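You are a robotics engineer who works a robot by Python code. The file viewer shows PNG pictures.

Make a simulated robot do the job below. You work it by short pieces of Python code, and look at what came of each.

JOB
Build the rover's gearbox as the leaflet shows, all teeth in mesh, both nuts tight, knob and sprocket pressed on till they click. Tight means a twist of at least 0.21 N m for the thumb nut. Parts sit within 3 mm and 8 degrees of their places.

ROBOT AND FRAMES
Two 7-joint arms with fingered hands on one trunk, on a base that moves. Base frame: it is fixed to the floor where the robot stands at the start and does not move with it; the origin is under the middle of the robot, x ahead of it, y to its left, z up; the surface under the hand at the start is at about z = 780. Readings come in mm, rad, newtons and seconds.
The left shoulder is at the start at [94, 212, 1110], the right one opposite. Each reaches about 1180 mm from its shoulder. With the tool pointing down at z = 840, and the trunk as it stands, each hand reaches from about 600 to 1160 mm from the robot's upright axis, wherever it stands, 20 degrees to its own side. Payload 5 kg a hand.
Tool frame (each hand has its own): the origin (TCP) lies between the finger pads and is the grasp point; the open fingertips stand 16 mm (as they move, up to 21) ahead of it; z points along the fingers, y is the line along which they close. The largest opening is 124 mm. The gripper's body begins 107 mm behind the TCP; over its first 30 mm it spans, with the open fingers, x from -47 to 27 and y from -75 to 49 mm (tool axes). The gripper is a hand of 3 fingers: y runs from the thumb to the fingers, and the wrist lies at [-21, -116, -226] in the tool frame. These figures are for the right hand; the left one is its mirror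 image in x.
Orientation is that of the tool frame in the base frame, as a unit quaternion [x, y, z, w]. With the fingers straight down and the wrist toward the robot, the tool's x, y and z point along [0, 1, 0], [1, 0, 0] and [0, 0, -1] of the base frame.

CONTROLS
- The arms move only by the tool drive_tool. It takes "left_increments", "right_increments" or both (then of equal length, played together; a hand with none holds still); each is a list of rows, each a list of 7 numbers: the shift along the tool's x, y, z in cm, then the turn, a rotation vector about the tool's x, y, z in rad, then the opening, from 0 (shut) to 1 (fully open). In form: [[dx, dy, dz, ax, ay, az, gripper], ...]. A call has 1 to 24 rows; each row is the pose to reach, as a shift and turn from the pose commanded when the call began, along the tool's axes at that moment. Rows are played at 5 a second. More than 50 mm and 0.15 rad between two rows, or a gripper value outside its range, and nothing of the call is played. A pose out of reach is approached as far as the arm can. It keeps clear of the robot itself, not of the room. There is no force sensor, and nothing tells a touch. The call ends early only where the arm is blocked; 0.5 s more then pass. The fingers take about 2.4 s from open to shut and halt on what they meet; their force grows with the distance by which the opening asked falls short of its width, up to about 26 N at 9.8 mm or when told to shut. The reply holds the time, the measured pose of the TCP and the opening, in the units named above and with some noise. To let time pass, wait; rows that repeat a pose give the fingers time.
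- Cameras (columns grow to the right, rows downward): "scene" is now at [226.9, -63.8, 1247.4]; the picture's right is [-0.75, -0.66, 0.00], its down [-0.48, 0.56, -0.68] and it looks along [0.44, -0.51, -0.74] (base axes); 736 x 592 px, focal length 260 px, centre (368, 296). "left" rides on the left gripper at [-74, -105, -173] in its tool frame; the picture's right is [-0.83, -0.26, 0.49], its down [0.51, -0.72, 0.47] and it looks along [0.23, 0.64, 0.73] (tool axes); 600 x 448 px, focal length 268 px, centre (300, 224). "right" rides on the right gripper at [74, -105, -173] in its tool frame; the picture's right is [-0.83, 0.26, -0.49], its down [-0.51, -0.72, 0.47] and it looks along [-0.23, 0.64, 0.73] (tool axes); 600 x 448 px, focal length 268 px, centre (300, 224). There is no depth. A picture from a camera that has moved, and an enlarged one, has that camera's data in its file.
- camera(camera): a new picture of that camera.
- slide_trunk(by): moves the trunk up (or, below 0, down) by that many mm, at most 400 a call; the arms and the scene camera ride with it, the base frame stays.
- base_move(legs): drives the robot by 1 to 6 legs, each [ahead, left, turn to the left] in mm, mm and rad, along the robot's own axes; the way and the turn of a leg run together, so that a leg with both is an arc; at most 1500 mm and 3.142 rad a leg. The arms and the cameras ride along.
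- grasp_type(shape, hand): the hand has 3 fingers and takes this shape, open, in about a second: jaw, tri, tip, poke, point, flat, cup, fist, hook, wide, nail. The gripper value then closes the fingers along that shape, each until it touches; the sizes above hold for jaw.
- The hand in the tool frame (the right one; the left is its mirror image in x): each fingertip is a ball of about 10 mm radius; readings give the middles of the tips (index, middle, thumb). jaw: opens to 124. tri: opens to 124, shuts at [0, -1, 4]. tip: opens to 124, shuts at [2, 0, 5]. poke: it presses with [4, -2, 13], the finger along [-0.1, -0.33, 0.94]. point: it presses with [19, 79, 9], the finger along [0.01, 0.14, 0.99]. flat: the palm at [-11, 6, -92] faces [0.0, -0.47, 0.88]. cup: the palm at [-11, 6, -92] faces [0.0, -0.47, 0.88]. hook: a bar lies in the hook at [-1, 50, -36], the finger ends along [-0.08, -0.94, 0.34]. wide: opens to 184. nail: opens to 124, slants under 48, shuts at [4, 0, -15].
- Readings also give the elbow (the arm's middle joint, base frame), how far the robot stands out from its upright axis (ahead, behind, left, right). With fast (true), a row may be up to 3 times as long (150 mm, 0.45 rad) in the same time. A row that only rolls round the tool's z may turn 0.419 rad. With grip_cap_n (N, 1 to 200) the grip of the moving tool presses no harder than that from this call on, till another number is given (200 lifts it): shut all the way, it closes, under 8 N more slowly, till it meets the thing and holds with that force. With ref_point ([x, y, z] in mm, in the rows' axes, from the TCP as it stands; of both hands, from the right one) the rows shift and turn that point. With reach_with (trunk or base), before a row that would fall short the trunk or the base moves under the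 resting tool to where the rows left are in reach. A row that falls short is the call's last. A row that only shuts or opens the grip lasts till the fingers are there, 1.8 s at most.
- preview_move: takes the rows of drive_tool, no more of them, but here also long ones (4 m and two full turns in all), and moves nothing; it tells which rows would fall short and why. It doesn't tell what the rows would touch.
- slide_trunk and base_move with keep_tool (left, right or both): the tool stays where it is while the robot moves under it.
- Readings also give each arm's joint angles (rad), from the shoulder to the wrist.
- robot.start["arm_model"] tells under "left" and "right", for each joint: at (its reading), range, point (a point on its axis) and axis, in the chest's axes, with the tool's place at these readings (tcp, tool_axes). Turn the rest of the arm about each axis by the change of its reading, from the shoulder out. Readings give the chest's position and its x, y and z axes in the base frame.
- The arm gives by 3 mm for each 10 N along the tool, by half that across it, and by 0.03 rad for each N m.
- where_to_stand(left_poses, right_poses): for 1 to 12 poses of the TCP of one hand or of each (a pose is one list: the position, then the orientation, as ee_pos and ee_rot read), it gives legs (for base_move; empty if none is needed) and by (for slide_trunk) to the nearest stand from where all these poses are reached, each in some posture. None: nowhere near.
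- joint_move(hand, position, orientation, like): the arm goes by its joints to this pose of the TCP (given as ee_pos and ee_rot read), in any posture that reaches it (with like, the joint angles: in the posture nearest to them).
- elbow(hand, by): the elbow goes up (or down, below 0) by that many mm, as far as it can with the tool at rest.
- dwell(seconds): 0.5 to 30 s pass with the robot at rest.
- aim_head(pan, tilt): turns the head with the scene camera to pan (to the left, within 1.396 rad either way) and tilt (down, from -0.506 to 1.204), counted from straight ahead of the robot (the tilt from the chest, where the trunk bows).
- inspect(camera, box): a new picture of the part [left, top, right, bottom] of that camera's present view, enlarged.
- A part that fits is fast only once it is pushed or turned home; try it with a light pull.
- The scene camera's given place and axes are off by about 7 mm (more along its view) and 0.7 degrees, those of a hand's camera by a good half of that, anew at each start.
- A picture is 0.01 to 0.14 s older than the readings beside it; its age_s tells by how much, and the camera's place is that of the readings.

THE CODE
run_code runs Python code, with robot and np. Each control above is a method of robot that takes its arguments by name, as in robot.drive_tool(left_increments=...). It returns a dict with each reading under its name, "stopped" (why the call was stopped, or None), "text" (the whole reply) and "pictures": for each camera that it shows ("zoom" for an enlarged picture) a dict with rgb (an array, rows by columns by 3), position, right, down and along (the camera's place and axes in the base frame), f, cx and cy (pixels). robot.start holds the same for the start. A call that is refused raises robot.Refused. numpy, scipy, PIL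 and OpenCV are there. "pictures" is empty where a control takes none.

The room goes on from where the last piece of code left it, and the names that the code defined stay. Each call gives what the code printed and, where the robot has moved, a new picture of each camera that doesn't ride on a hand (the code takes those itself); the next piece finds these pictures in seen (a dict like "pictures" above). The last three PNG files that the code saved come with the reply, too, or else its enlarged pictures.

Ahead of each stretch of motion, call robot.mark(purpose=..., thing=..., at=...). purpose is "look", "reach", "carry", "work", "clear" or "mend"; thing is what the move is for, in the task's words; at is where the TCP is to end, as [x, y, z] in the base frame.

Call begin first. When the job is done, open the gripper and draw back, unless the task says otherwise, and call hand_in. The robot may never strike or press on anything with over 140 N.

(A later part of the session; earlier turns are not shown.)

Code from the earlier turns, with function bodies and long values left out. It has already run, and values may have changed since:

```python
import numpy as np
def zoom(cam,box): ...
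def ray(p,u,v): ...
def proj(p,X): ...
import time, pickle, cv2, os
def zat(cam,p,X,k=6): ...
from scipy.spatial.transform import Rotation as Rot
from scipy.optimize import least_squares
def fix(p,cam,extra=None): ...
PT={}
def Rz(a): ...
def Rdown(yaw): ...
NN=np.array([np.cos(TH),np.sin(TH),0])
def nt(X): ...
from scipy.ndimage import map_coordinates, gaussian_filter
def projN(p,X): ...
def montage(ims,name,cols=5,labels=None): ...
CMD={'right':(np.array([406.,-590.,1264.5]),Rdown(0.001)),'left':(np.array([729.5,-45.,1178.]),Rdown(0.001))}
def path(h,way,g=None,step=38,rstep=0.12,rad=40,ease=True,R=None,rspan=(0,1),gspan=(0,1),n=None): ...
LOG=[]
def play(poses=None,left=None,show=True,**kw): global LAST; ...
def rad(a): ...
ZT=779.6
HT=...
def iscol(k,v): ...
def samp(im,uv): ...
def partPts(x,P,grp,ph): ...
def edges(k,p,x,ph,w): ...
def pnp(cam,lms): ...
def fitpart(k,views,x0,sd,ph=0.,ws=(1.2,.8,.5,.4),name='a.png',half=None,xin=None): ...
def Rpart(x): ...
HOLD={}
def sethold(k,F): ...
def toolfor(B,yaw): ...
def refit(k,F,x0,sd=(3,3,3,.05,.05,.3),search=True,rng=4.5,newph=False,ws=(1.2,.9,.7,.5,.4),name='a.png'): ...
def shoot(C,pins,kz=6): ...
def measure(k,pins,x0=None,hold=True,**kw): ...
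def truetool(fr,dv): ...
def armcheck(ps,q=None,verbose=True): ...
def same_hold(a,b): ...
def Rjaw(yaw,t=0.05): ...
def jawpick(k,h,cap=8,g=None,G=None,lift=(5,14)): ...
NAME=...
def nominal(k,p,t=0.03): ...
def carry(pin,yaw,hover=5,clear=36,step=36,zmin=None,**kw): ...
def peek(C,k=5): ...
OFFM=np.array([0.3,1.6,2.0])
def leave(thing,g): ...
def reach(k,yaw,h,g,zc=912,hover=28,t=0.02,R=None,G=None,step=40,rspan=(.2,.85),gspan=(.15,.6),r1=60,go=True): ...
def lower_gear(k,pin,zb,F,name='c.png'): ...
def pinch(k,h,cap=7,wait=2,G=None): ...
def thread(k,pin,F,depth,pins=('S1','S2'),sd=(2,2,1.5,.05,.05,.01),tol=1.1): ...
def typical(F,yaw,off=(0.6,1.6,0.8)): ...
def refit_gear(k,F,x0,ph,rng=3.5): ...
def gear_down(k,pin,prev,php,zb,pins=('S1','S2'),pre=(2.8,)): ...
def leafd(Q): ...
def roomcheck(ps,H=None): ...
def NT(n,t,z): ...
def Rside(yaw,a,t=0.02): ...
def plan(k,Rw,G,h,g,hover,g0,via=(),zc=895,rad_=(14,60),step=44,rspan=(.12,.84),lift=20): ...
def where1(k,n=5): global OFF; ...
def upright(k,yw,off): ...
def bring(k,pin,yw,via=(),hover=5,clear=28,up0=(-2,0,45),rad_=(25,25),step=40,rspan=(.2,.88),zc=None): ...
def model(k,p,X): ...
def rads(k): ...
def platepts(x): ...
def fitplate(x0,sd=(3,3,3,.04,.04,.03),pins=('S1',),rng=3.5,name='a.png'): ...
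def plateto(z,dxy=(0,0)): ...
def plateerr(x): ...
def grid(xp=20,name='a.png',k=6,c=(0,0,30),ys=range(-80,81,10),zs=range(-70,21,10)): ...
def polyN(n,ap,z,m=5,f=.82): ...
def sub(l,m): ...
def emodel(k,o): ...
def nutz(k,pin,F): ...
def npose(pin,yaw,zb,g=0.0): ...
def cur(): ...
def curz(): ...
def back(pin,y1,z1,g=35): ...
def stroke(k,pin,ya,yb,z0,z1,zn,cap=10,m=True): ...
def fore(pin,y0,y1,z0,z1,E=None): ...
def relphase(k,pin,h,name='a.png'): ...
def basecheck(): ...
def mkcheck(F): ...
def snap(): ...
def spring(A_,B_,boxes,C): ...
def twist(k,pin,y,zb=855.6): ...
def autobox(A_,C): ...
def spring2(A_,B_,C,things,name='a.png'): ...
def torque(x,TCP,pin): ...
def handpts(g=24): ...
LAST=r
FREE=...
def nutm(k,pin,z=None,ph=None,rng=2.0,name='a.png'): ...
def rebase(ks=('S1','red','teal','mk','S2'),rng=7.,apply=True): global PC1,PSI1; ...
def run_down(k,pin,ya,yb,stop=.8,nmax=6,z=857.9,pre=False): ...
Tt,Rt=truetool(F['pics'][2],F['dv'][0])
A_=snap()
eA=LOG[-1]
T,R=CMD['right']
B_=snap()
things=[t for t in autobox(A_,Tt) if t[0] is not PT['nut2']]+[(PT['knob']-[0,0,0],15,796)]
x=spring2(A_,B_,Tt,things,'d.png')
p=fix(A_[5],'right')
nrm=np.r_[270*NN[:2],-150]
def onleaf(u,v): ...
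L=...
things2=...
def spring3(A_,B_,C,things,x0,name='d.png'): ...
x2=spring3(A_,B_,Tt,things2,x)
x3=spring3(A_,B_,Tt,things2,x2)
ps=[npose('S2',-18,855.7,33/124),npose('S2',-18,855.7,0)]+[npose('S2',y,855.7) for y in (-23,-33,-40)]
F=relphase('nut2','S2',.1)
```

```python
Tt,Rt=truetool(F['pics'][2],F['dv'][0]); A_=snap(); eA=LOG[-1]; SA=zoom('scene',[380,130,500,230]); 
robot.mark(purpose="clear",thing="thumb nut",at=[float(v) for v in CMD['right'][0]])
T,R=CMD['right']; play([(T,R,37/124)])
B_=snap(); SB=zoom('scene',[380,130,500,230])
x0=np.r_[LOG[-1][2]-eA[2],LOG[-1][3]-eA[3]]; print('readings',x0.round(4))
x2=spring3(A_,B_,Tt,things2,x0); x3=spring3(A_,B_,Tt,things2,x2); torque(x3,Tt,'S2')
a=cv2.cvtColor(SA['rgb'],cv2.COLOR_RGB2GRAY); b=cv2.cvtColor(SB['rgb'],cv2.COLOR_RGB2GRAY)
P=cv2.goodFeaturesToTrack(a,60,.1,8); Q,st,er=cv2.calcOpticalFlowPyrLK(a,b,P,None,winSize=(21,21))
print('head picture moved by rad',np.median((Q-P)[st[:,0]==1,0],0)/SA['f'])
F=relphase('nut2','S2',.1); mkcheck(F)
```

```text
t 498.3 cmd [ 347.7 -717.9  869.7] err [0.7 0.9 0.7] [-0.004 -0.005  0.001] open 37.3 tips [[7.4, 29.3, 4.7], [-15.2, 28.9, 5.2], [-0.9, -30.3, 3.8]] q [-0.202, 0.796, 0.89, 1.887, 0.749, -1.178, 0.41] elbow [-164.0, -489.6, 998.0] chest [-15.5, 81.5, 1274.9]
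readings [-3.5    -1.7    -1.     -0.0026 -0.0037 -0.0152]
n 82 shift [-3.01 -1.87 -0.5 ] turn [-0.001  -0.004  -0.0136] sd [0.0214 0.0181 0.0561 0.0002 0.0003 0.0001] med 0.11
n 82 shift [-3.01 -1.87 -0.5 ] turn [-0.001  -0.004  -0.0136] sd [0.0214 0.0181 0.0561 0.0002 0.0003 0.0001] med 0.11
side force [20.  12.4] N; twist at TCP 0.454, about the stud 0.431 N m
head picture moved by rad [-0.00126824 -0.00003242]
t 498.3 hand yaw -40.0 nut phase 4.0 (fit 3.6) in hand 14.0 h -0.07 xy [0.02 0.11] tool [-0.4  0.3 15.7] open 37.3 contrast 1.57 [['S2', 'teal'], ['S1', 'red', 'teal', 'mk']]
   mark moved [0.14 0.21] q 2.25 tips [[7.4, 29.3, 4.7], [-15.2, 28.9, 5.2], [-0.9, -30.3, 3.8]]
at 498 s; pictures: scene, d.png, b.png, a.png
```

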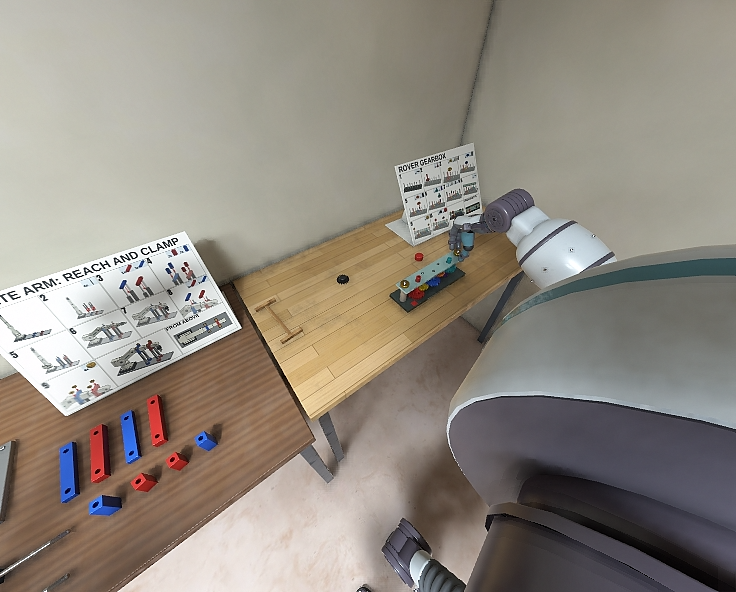

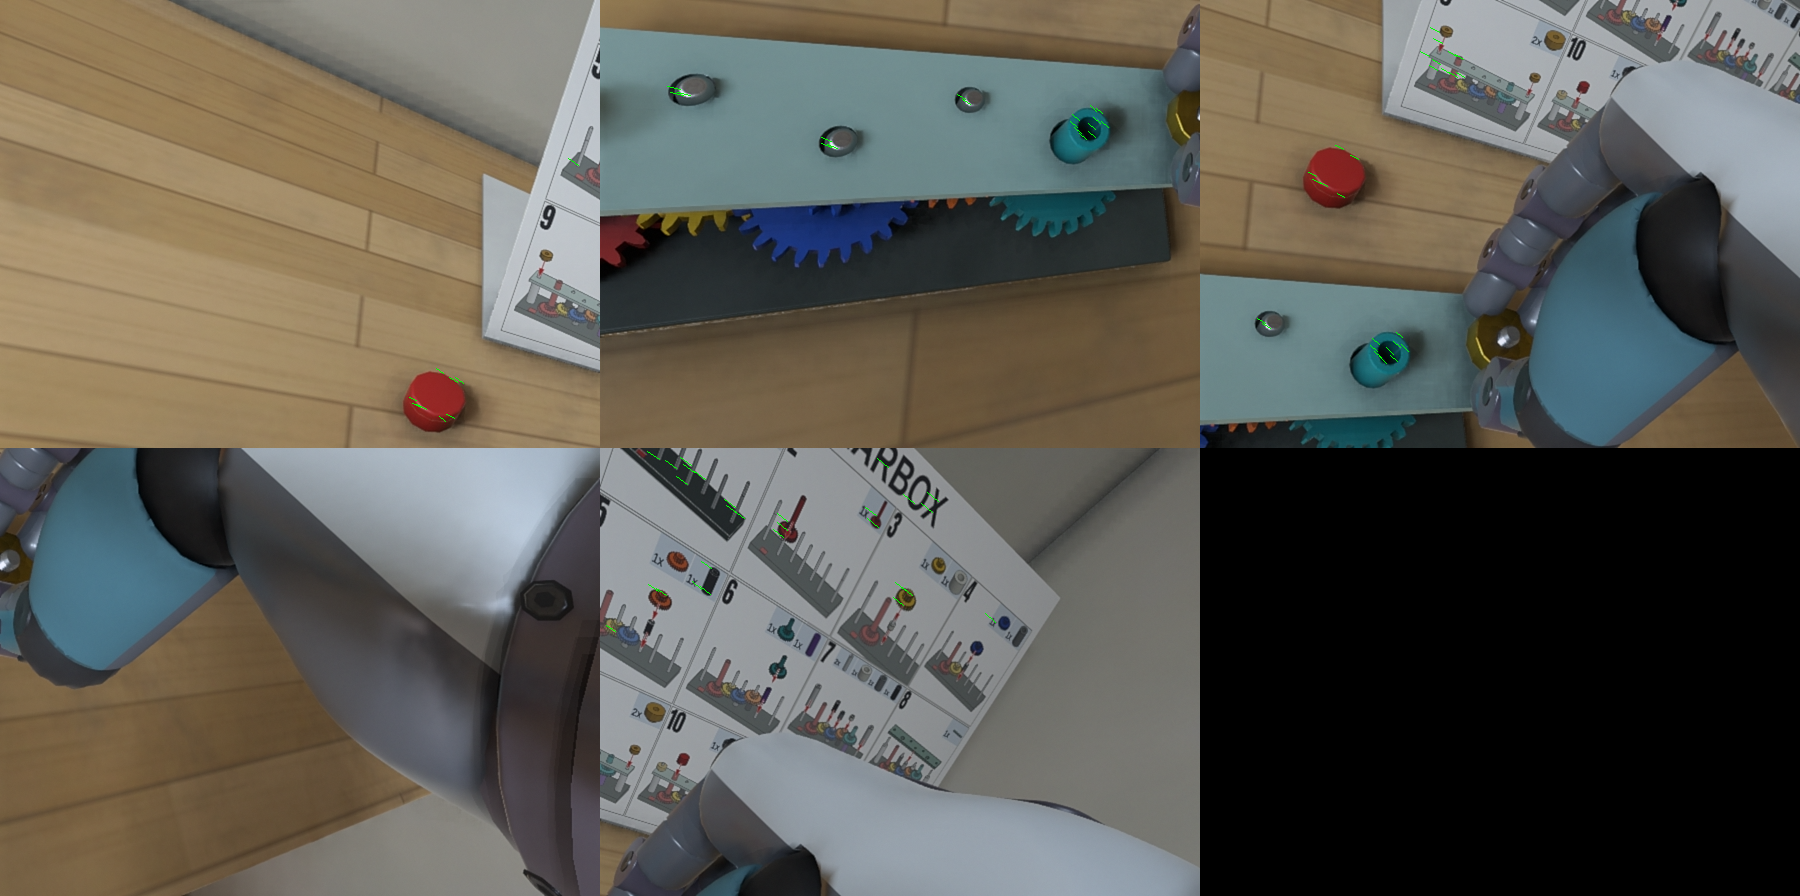

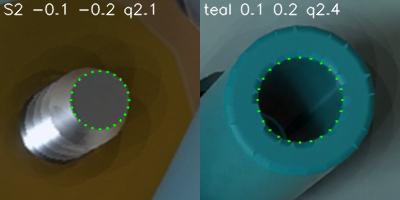

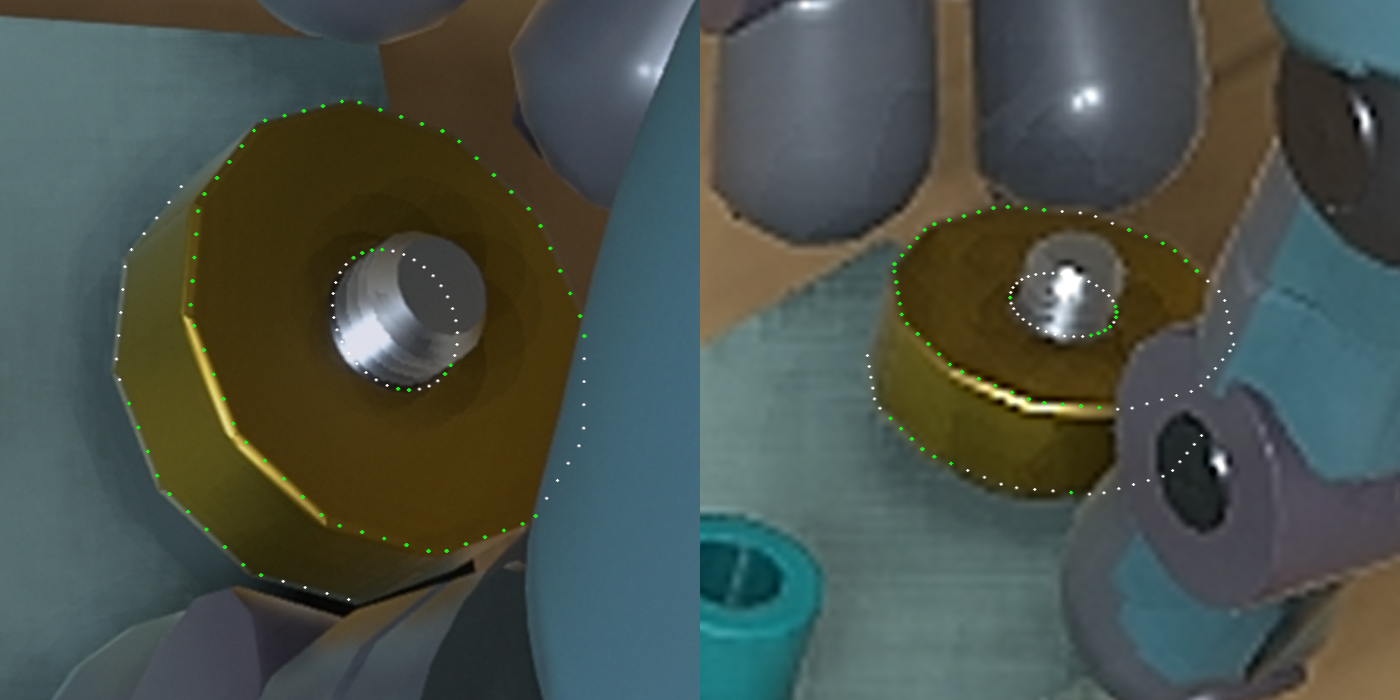

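```python
fr=robot.camera(camera='right')['pictures']['right']; fs=robot.camera(camera='scene')['pictures']['scene']
ims=[]
for cam,f,X in (('right',fr,PT['knob']-[0,0,8]),('scene',fs,PT['knob']-[0,0,8]),('scene',fs,PT['sprocket']-[0,0,8])):
    z=zat(cam,fix(f,cam),X); ims.append(z['rgb']); print(z['rgb'].shape)
z=zoom('right',[290,130,390,205]); ims.append(z['rgb'])
ims=[cv2.resize(i,(736,592)) for i in ims]
montage(ims,'a.png',2)
```

```text
(448, 600, 3)
(592, 736, 3)
(592, 736, 3)
at 498 s; pictures: a.png
```

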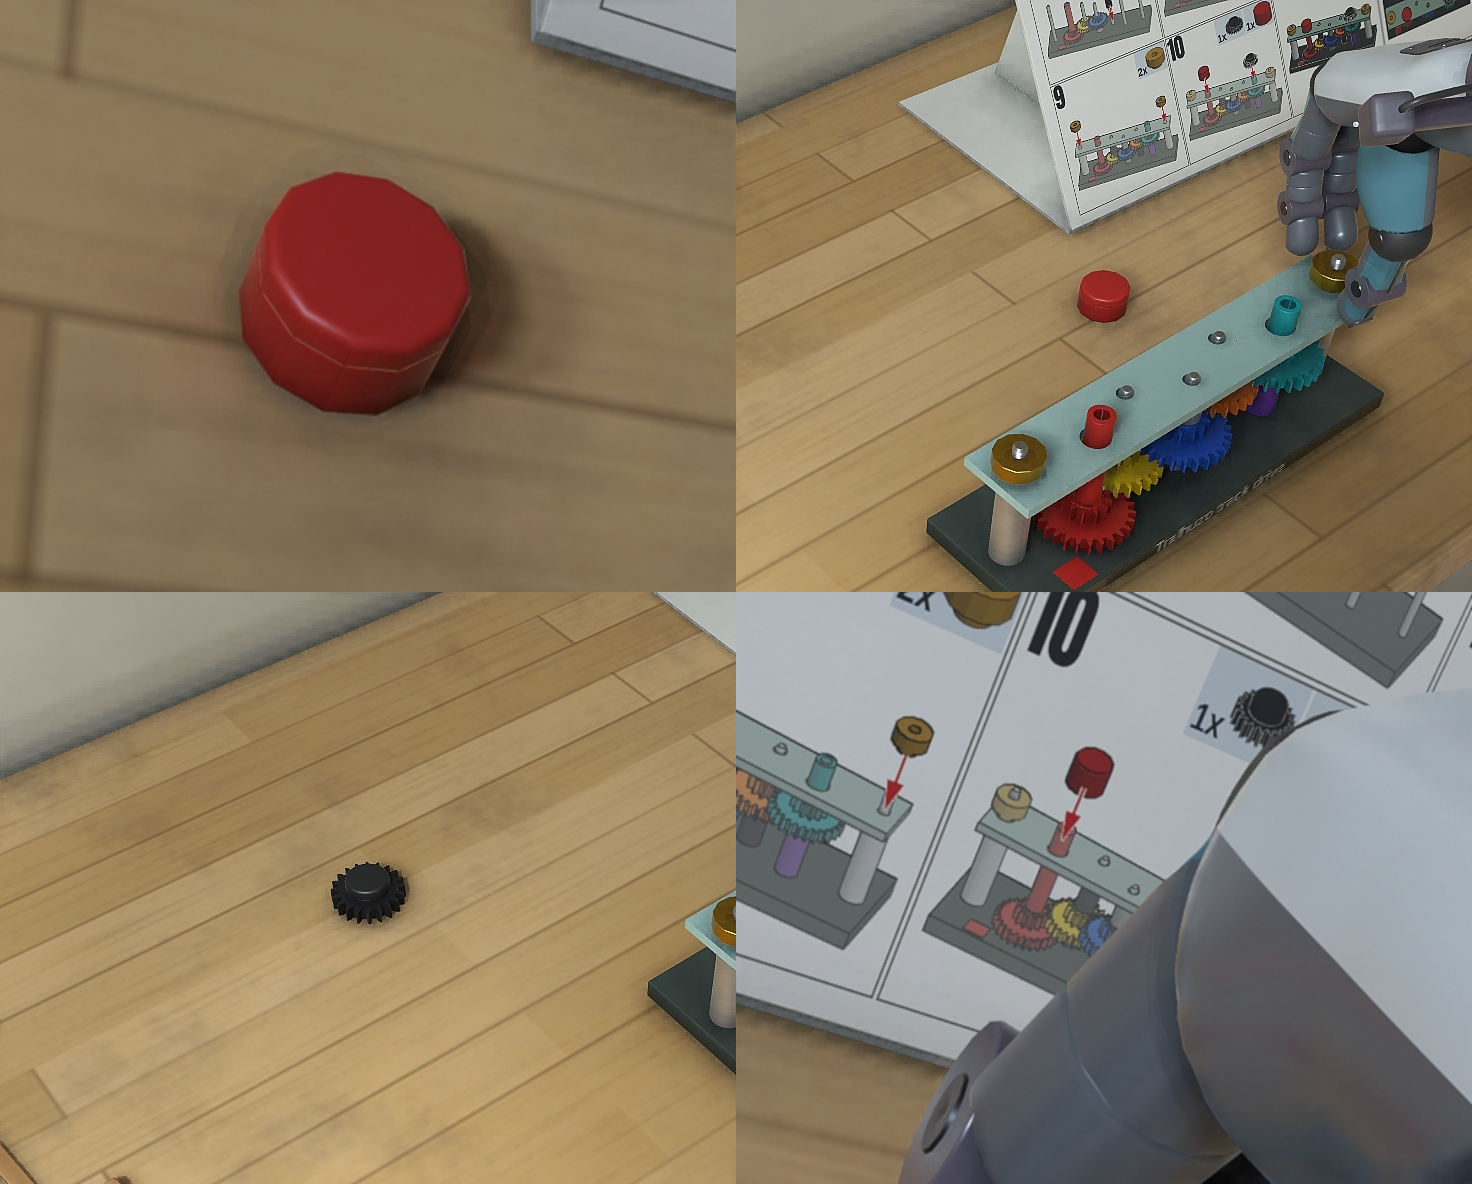

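```python
print(OFFM,FREE,PT['knob'],PT['sprocket'],PT['red'],PT['teal'])
ims=[zoom('scene',b)['rgb'] for b in ([425,205,455,230],[445,198,485,228])]
montage(ims,'a.png',2)
```

```text
[0.3 1.6 2. ] ['red', 'teal', 'mk'] [ 480.03945561 -699.87272822  796.6263732 ] [ 618.54479097 -427.26056849  797.2580154 ] [ 381.15212438 -526.64151679  871.8       ] [ 351.66901219 -666.98119766  871.8       ]
at 498 s; pictures: a.png
```

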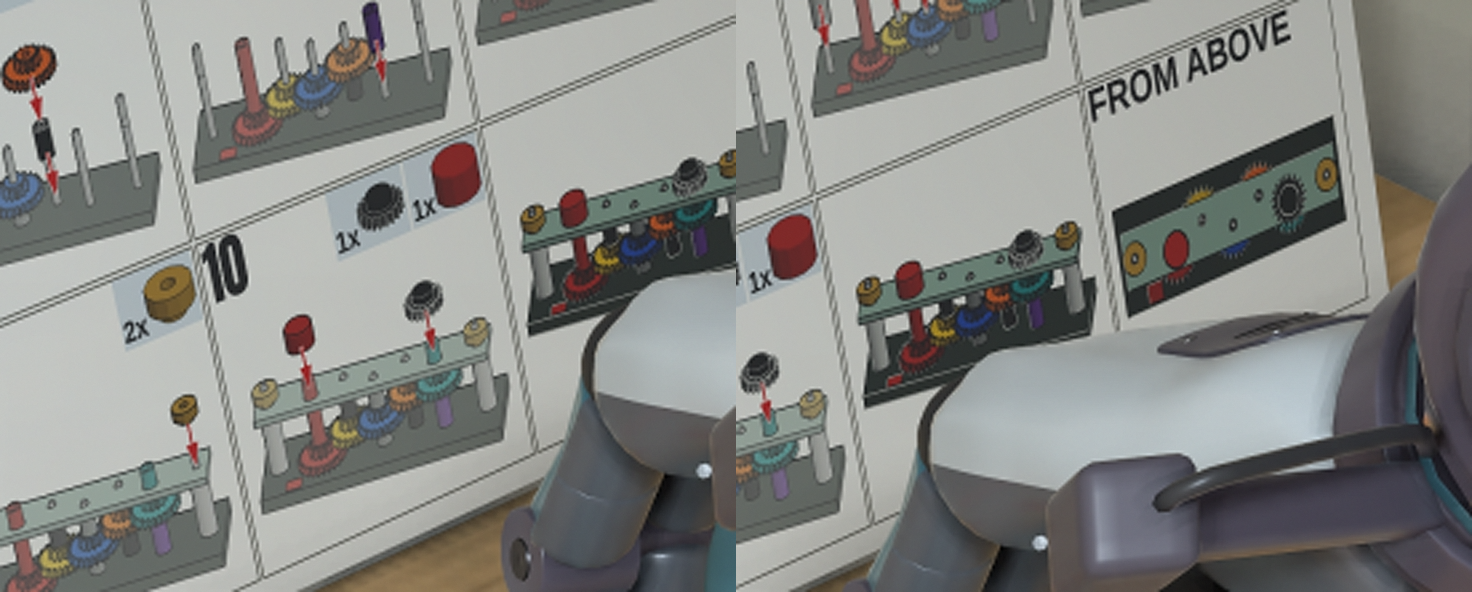

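```python
KN=dict(ap=14.5,H=18.,pl=12.,bv=1.5)
_emodel1=emodel
def emodel(k,o):
    if k=='knob':
        ap,H,pl,bv=KN['ap'],KN['H'],KN['pl'],KN['bv']; face=lambda l:((o-l[0])*l[1]).sum(1)
        top=polyN(12,ap-.3*bv,H-.3*bv); bot=polyN(12,ap,0.)
        L=[sub(top,face(polyN(12,ap,H))<0),sub(bot,face(bot)>10)]
        # silhouette corners
        A=(np.arange(12)+.5)*np.pi/6; rr=ap/np.cos(np.pi/12); nf=np.stack([np.cos(A-np.pi/12),np.sin(A-np.pi/12),0*A],-1); vis=((o-nf*ap)*nf).sum(1)>0
        for i in range(12):
            if vis[i]!=vis[(i+1)%12]:
                c=np.array([np.cos(A[i]),np.sin(A[i]),0])*rr; d=np.r_[(o-c)[:2],0]; d/=np.linalg.norm(d); n=np.array([-d[1],d[0],0]); n*=np.sign(n@c)
                zs=np.linspace(1.5,H-bv-1,7)[:,None]*[0,0,1]; L.append((c+zs,np.tile(n,(7,1)),np.tile([0,0,1.],(7,1))))
        return [np.concatenate([l[i] for l in L]) for i in range(3)]+[np.zeros(sum(len(l[0]) for l in L),int)]
    return _emodel1(k,o)
HOLD['ph']=0.
x0=np.r_[PT['knob'][:2],ZT,0,0,0]
SK=shoot(x0[:3]+[0,0,8],['S1','S2','A2','A3','A4'],6)
FK=refit('knob',SK,x0,sd=(3,3,.5,.003,.003,.5),rng=3)
```

```text
lm 3 4 dv [ 1.381  0.5    0.721 -0.     0.001 -0.001]
knob pos [ 473.58 -687.74  790.71] tilt deg [-0.07  0.1 ] phase [-9.3 -0. ] sd [0.43 0.96 0.89] [0.18 0.21] n [65, 74]
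at 498 s; pictures: b.png, a.png
```

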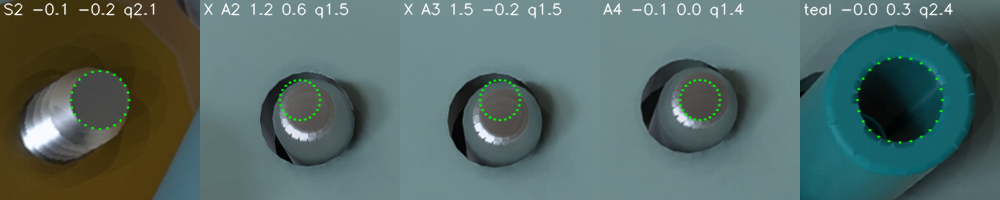

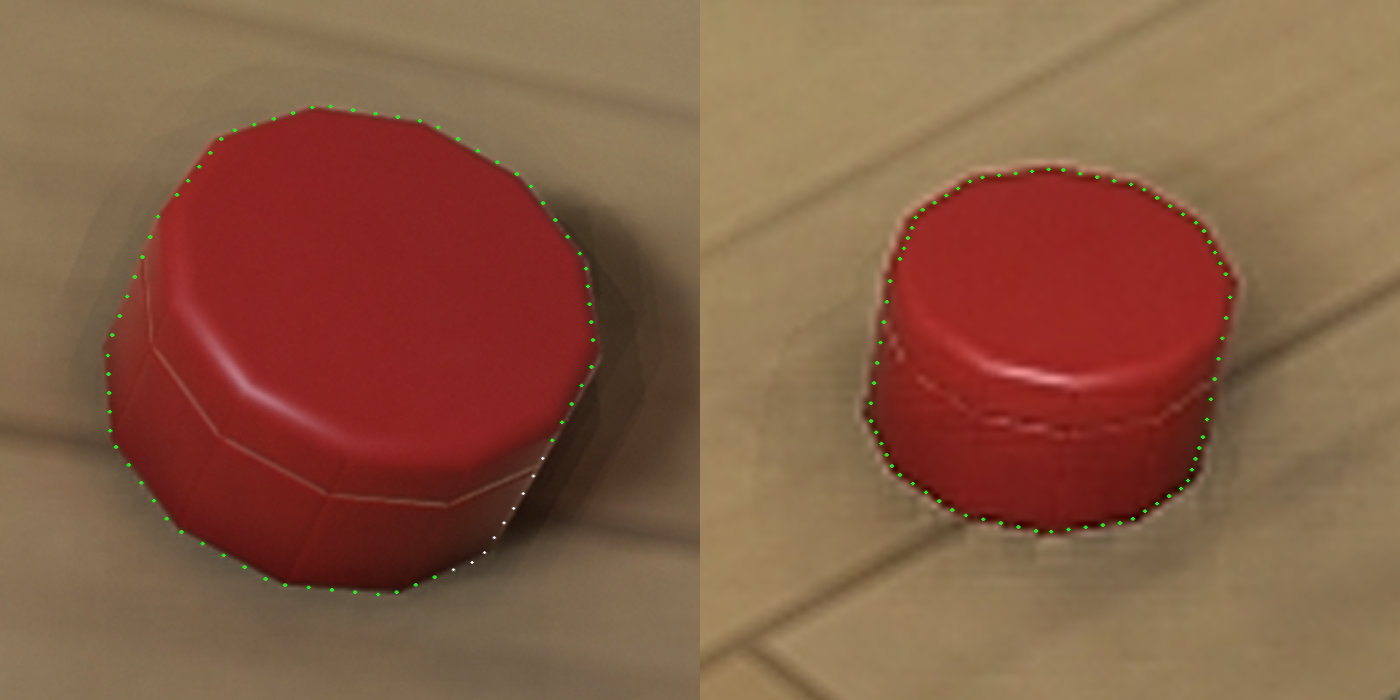

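```python
def shapefit(k,D,keys,views,x,ws=(1.0,.7,.5,.4),free=(0,1,5)):
    x=np.array(x,float); free=list(free)
    ps=[]
    for c,z,l in views:
        p=fix(z,c,pnp(c,l)[0]); p['sm']=gaussian_filter(z['rgb'].astype(np.float32),(.7,.7,0)); ps.append(p)
    for w in ws:
        Es=[]
        for p in ps:
            o=Rpart(x).T@(p['position']-x[:3]); P=emodel(k,o)[0]; E=edges(k,p,x,0.,w)
            idx=np.array([np.argmin(np.linalg.norm(P-q,axis=1)) for q in E[0]])
            J=[]
            for key in keys:
                D[key]+=1e-4; P2=emodel(k,o)[0]; D[key]-=1e-4; J.append((P2-P)[idx]/1e-4)
            Es.append((E,np.array(J)))
        n=len(free)
        def res(y):
            xx=x.copy(); xx[free]+=y[:n]; r=[]
            for j,(p,(E,J)) in enumerate(zip(ps,Es)):
                ppm=p['f']/((x[:3]-p['position'])@p['along']); sh=y[n+len(keys)+2*j:][:2]
                r+=[((projN(p,partPts(xx,E[0]+np.tensordot(y[n:n+len(keys)],J,1),E[1],0.))+sh*ppm-E[2])*E[3]).sum(1)*E[4]/(0.4+0.12*ppm),sh/.5]
            return np.concatenate(r)
        s=least_squares(res,np.zeros(n+len(keys)+2*len(ps)),loss='cauchy',f_scale=1.5); x[free]+=s.x[:n]
        for key,d in zip(keys,s.x[n:]): D[key]+=d
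    print({a:round(b,2) for a,b in D.items()},x.round(3),'shifts',s.x[n+len(keys):].round(2),'rms',np.sqrt(np.mean(s.fun**2)).round(2)); return x
KN.update(ap=15.2,H=18.5)
vw=[('right',SK['pics'][0],SK['lms'][0]),('scene',SK['pics'][1],SK['lms'][1])]
xk=shapefit('knob',KN,['ap','H'],vw,np.r_[PT['knob'][:2],ZT,0,0,FK['x'][5]],ws=(2,1.5,1,.7,.5,.4))
FK=fitpart('knob',vw,xk,(3,3,.5,.003,.003,.5),ws=(.5,.4))
```

```text
{'ap': np.float64(15.47), 'H': np.float64(17.56), 'pl': 12.0, 'bv': 1.5} [ 480.009 -699.917  779.6      0.       0.      -0.132] shifts [ 0.03  0.02  0.14 -0.18] rms 0.37
knob pos [ 479.87 -699.93  779.85] tilt deg [-0.02  0.04] phase [-7.5  0. ] sd [0.23 0.35 0.35] [0.16 0.17] n [64, 70]
at 498 s; pictures: a.png
```

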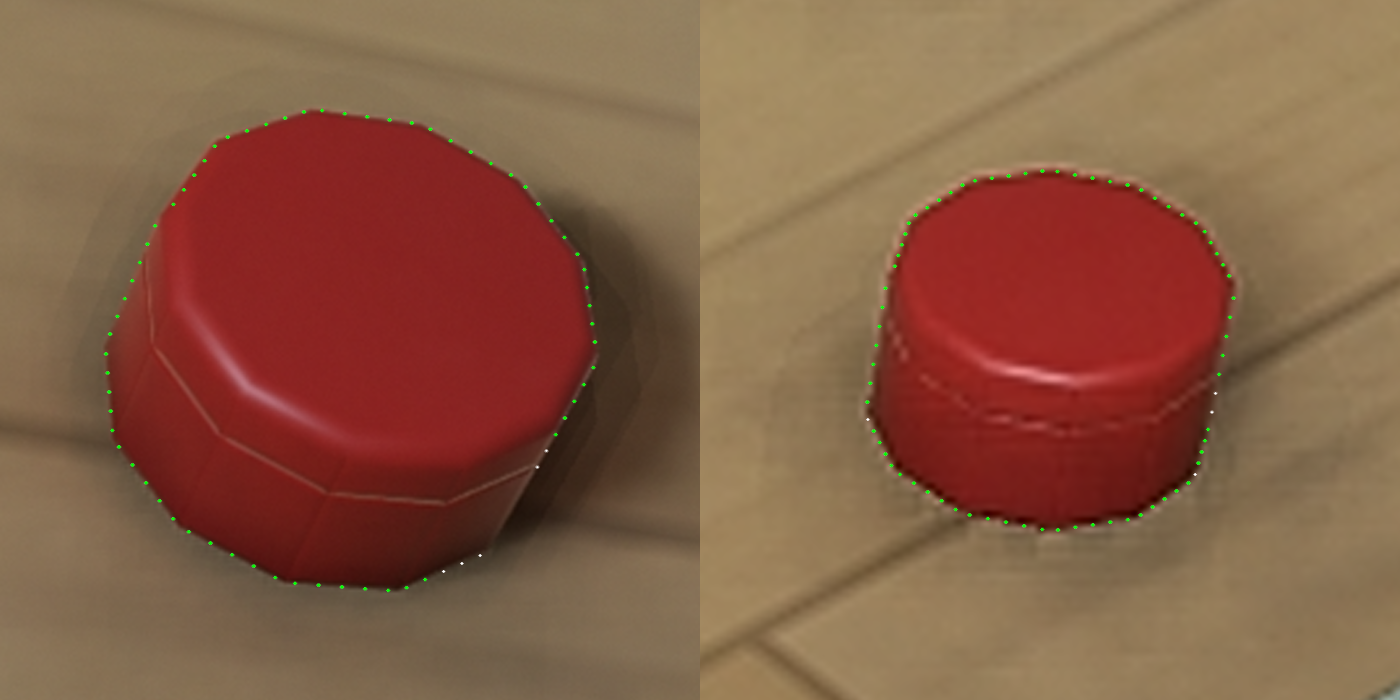

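```python
KN.update(ap=15.45,H=17.55); HT['knob']=17.55
PT['knob']=np.r_[480.0,-699.9,ZT+17.55]
# height of the parting line
p=fix(vw[0][1],'right',FK['dv'][0]); sm=gaussian_filter(vw[0][1]['rgb'].astype(np.float32),(.6,.6,0)); o=Rpart(xk).T@(p['position']-xk[:3]); zs=np.arange(8,15.01,.25); v=[]
for z in zs:
    l=polyN(12,15.45,z); l=sub(l,((o-l[0])*l[1]).sum(1)>80); v.append(samp(sm,projN(p,partPts(FK['x'],l[0],np.zeros(len(l[0]),int),0.)))[:,1].mean())
v=np.array(v); print('parting line',zs[(v-gaussian_filter(v,4)).argmax()])
GK=np.array([-3.6,0.8,5.]); Rw=Rjaw(rad(-7.5),0.04)
ps,Tw,ok=plan('knob',Rw,GK,12.6,44,14,37,zc=915,rad_=(22,50),step=36,lift=70); print(ok,Tw)
print(np.array([q[0] for q in ps]).round(0))
```

```text
parting line 12.0
rows 8
wall (np.float64(239.4), 7, 12) leaflet (np.float64(37.1), 8, 4)
arm clearance (62, 8) end elbow [ -62. -550. 1044.] q [ 0.01  1.03  0.48  1.52  1.21 -0.87 -0.2 ]
every row is in reach
right fingertips at the last pose, as now bent (base frame): [[510.0, -692.0, 793.0], [507.0, -715.0, 793.0], [451.0, -694.0, 791.0]]
True [ 479.17913674 -697.80036279  809.16400907]
[[ 348. -718.  888.]
 [ 358. -716.  910.]
 [ 390. -711.  904.]
 [ 424. -706.  894.]
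 [ 456. -701.  880.]
 [ 475. -698.  854.]
 [ 479. -698.  827.]
 [ 479. -698.  809.]]
at 498 s; pictures: scene
```

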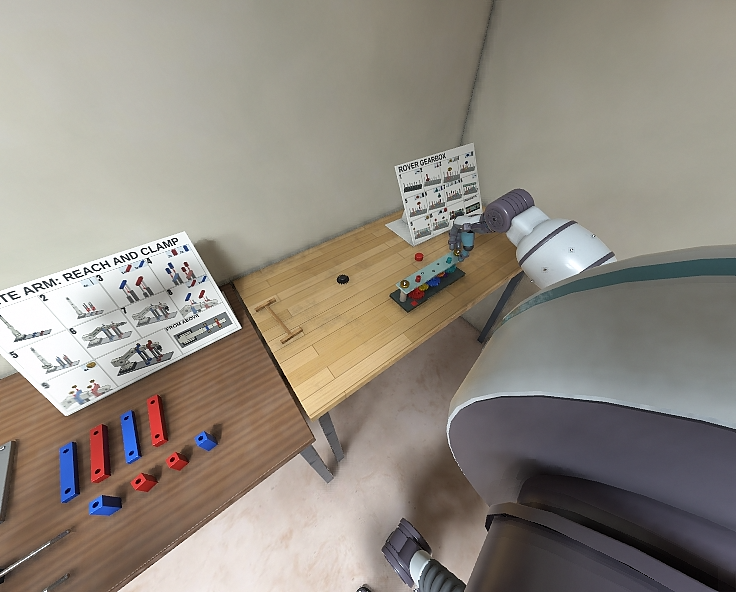

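```python
robot.mark(purpose='reach',thing=NAME['knob'],at=(Tw-[0,0,14]).tolist())
play(ps,grip_cap_n=8)
HOLD['ph']=0.
SK=shoot(xk[:3]+[0,0,8],['S1','S2'],5)
FK=fitpart('knob',[('right',SK['pics'][0],SK['lms'][0]),('scene',SK['pics'][1],SK['lms'][1])],xk,(.5,.5,.3,.003,.003,.1),ws=(2.,1.2,.8,.5,.4)); FK['pics']=SK['pics']
Tt,Rt=truetool(SK['pics'][2],FK['dv'][0]); print('true-cmd',(Tt-CMD['right'][0]).round(2),'knob bottom in tool',((FK['x'][:3]-Tt)@Rt).round(1))
```

```text
t 500.3 cmd [ 479.2 -697.8  809.2] err [0.9 1.7 0.1] [ 0.001 -0.007  0.003] open 42.9 tips [[8.8, 31.3, 4.6], [-14.5, 31.8, 4.2], [-0.1, -32.3, 4.0]] q [0.009, 1.025, 0.51, 1.541, 1.203, -0.895, -0.195] elbow [-61.7, -551.1, 1042.6] chest [-16.3, 81.0, 1276.0]
lm 0 4 dv [0. 0. 0. 0. 0. 0.]
knob pos [ 480.06 -700.2   779.66] tilt deg [-0.16  0.01] phase [-6.6  0. ] sd [0.23 0.34 0.26] [0.27 0.17] n [51, 71]
true-cmd [0.12 1.33 1.42] knob bottom in tool [-3.6 -0.2 31. ]
at 500 s; pictures: scene, a.png
```

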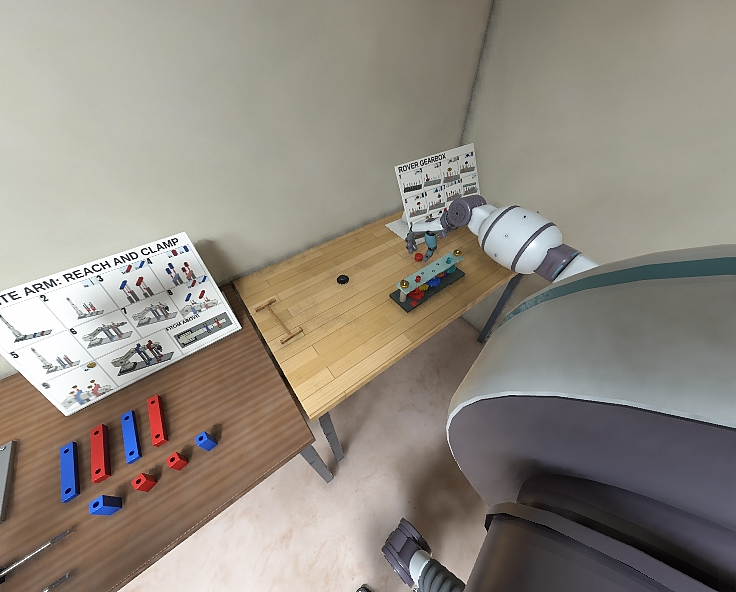

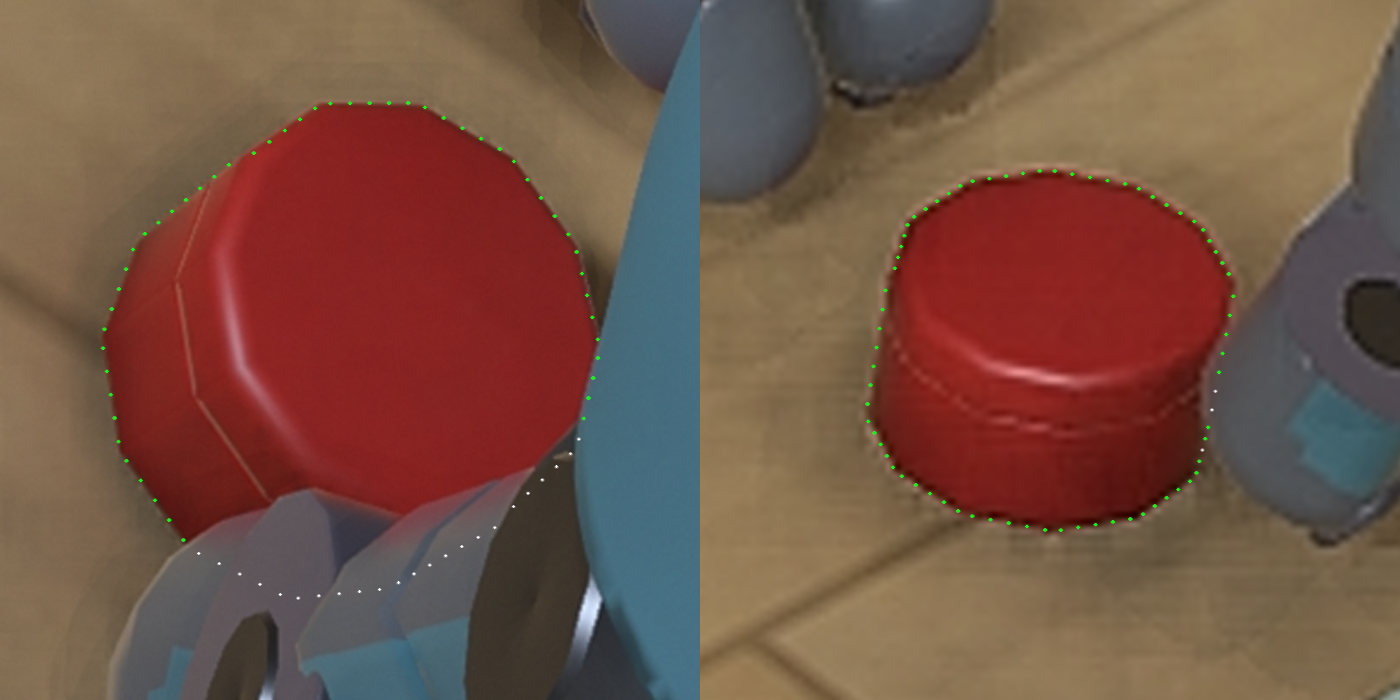

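```python
OFF=np.array([.2,1.4,1.5])
Tg=jawpick('knob',12.3,cap=8,g=40/124,G=GK)
print(LAST['right_opening'])
T,R=CMD['right']; HOLD['R']=R.T@Rz(rad(-7.)); HOLD['p']=(np.r_[PT['knob'][:2],ZT]-(T+OFF))@R+np.array([.6,1.6,1.2])@Rdown(rad(-7.5)); print(HOLD)
T2,R2=toolfor(PT['red']+[0,0,5],rad(-7.5)); print(T2)
ps=path('right',[T+[0,0,95],T2+[25,-35,24],T2+[0,0,16],T2],R=R2,rad=[60,30,12],step=38)
print(np.array([q[0] for q in ps]).round(0)); roomcheck(ps); armcheck(ps)
peek(T)
```

```text
t 502.1 cmd [ 479.3 -697.6  795.4] err [1.  1.2 1.5] [ 0.001 -0.001  0.002] open 24.9 tips [[6.9, 19.0, 5.7], [-15.1, 21.5, 4.1], [-0.2, -24.0, 2.9]] q [0.021, 1.019, 0.485, 1.524, 1.201, -0.885, -0.204] elbow [-63.5, -544.8, 1040.3] chest [-16.7, 81.4, 1276.0]
24.9
{'k': 'knob', 'ph': 0.0, 'R': array([[ 0.00872654,  0.99996192, -0.        ],
       [ 0.99916206, -0.00871956,  0.03998933],
       [ 0.03998781, -0.00034897, -0.99920011]]), 'p': array([-1.93537251,  0.6941562 , 16.09016131])}
[ 380.07914392 -524.54818348  892.84953205]
[[ 479. -698.  813.]
 [ 479. -697.  838.]
 [ 475. -690.  868.]
 [ 464. -669.  892.]
 [ 447. -638.  902.]
 [ 430. -606.  908.]
 [ 413. -575.  913.]
 [ 397. -549.  914.]
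 [ 383. -529.  909.]
 [ 380. -525.  893.]]
wall (np.float64(255.8), 0, 12) leaflet (np.float64(54.3), 0, 4)
arm clearance (75, 0) end elbow [-177. -498. 1017.] q [-0.27  0.82  0.81  2.16  0.99 -1.15  0.14]
at 502 s; pictures: scene, c.png
```

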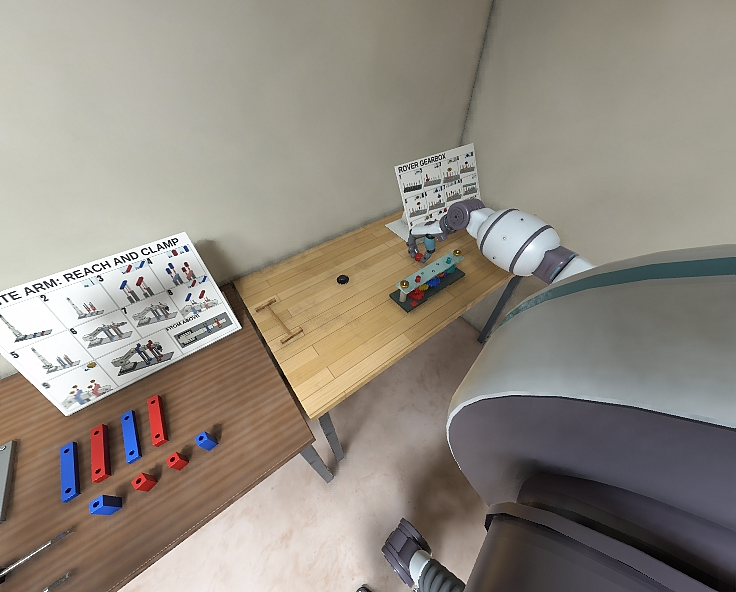

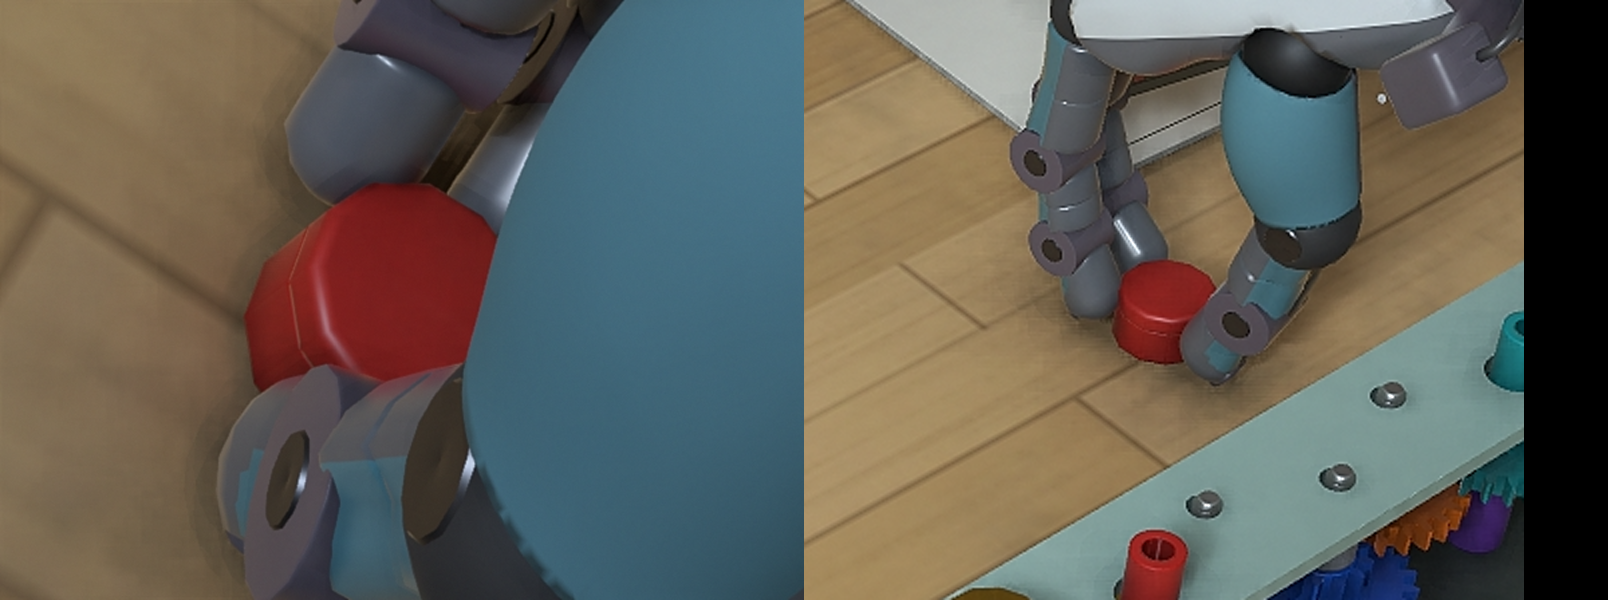

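```python
robot.mark(purpose='carry',thing=NAME['knob'],at=T2.tolist())
play([(T+[0,0,3],R,0.)]+ps,grip_cap_n=200)
FREE.remove('red')
FK=measure('knob',['S1','S2'],sd=(3,3,3,.05,.05,.2),rng=3)
print('off the tube',(FK['x'][:3]-PT['red']).round(2))
```

```text
t 504.8 cmd [ 380.1 -524.5  892.8] err [0.9 0.1 1.3] [-0.001 -0.005  0.002] open 20.1 tips [[8.7, 14.9, 4.0], [-15.8, 20.7, 4.9], [0.1, -21.6, 2.9]] q [-0.265, 0.81, 0.808, 2.169, 0.986, -1.152, 0.134] elbow [-176.8, -499.4, 1012.4] chest [-16.0, 80.7, 1276.0]
lm 4 2 dv [ 0.476  0.908  0.323  0.    -0.001  0.001]
knob pos [ 382.19 -528.34  875.68] tilt deg [ 2.97 -1.71] phase [-9.1  0. ] sd [0.33 0.29 0.42] [0.58 0.86] n [27, 41]
in tool [-3.48  1.9  17.26] axis [-0.055  0.017 -0.998]
off the tube [ 1.04 -1.7   3.88]
at 505 s; pictures: scene, b.png, a.png
```

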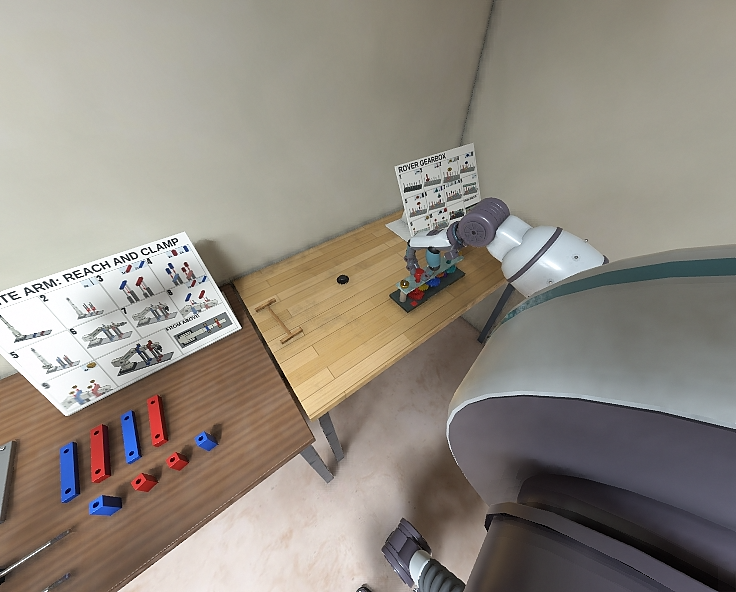

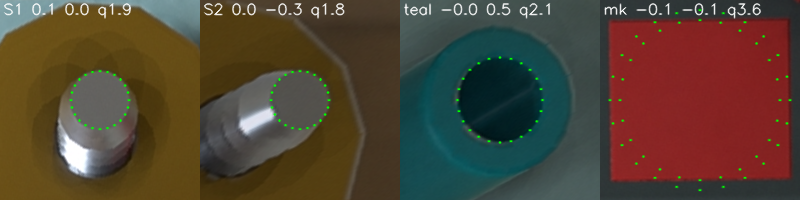

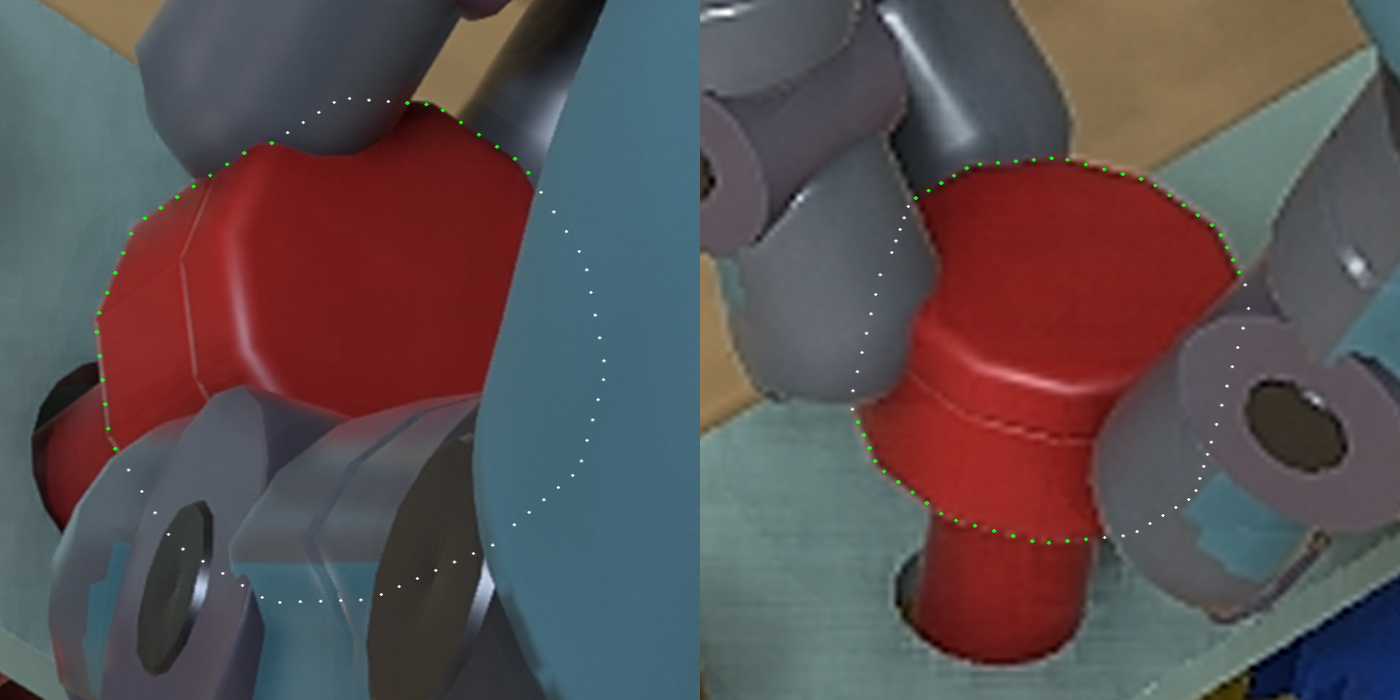

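```python
_edges0=edges
def edges(k,p,x,ph,w):
    E=_edges0(k,p,x,ph,w)
    if k!='knob': return E
    o=Rpart(x).T@(p['position']-x[:3]); l=polyN(12,KN['ap'],KN['pl']); P,N,T=sub(l,((o-l[0])*l[1]).sum(1)>.12*np.linalg.norm(o)); g=np.zeros(len(P),int)
    u=projN(p,partPts(x,P,g,ph)); t=projN(p,partPts(x,P+T*.1,g,ph))-u; t/=np.linalg.norm(t,axis=1)[:,None]; n=np.stack([-t[:,1],t[:,0]],-1)
    ppm=p['f']/((x[:3]-p['position'])@p['along']); W=max(w*ppm,1.2); s=np.arange(-W,W+.01,.2)
    G=u[:,None]+s[None,:,None]*n[:,None]; f=lambda G:np.mean([samp(p['sm'],G+t[:,None]*a)[...,1:].mean(-1) for a in (-1.5,0,1.5)],0)
    rg=f(G)-np.maximum(f(G+n[:,None]*2),f(G-n[:,None]*2)); i=rg.argmax(1); gm=rg[np.arange(len(i)),i]; e=u+s[i,None]*n
    ok=(i>0)&(i<len(s)-1)&(gm>2)&iscol(k,samp(p['sm'],e-n*3))&iscol(k,samp(p['sm'],e+n*3))
    return tuple(np.concatenate([a,b]) for a,b in zip(E,(P[ok],g[ok],e[ok],n[ok],np.clip(gm[ok]/6,.5,1.2))))
# check of the model on the table pictures, then the held knob
G=fitpart('knob',[('right',SK['pics'][0],SK['lms'][0]),('scene',SK['pics'][1],SK['lms'][1])],xk,(3,3,3,.1,.1,.2),ws=(.8,.5,.4),name=None)
G=refit('knob',FK,FK['x'],sd=(3,3,3,.1,.1,.2),search=False,ws=(.8,.5,.4,.35)); sethold('knob',G); print((G['x'][:3]-PT['red']).round(2))
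FK2=measure('knob',['S1','S2','A2'],sd=(3,3,3,.1,.1,.2),search=False,ws=(.8,.5,.4,.35)); print((FK2['x'][:3]-PT['red']).round(2))
```

```text
knob pos [ 479.89 -700.07  779.87] tilt deg [-0.54  0.31] phase [-7.5 -0. ] sd [0.41 0.69 0.61] [0.31 0.43] n [61, 86]
knob pos [ 382.12 -528.48  875.6 ] tilt deg [ 2.13 -0.91] phase [-9.8 -0. ] sd [0.32 0.27 0.42] [0.31 0.64] n [36, 50]
in tool [-3.63  1.84 17.33] axis [-0.039  0.029 -0.999]
[ 0.96 -1.84  3.8 ]
lm 4 2 dv [ 0.472  0.908  0.336  0.    -0.001  0.001]
knob pos [ 382.14 -528.47  875.57] tilt deg [ 2.15 -0.86] phase [-9.8 -0. ] sd [0.31 0.27 0.42] [0.3  0.62] n [37, 51]
in tool [-3.62  1.86 17.37] axis [-0.039  0.03  -0.999]
[ 0.99 -1.83  3.77]
at 505 s; pictures: b.png, a.png
```

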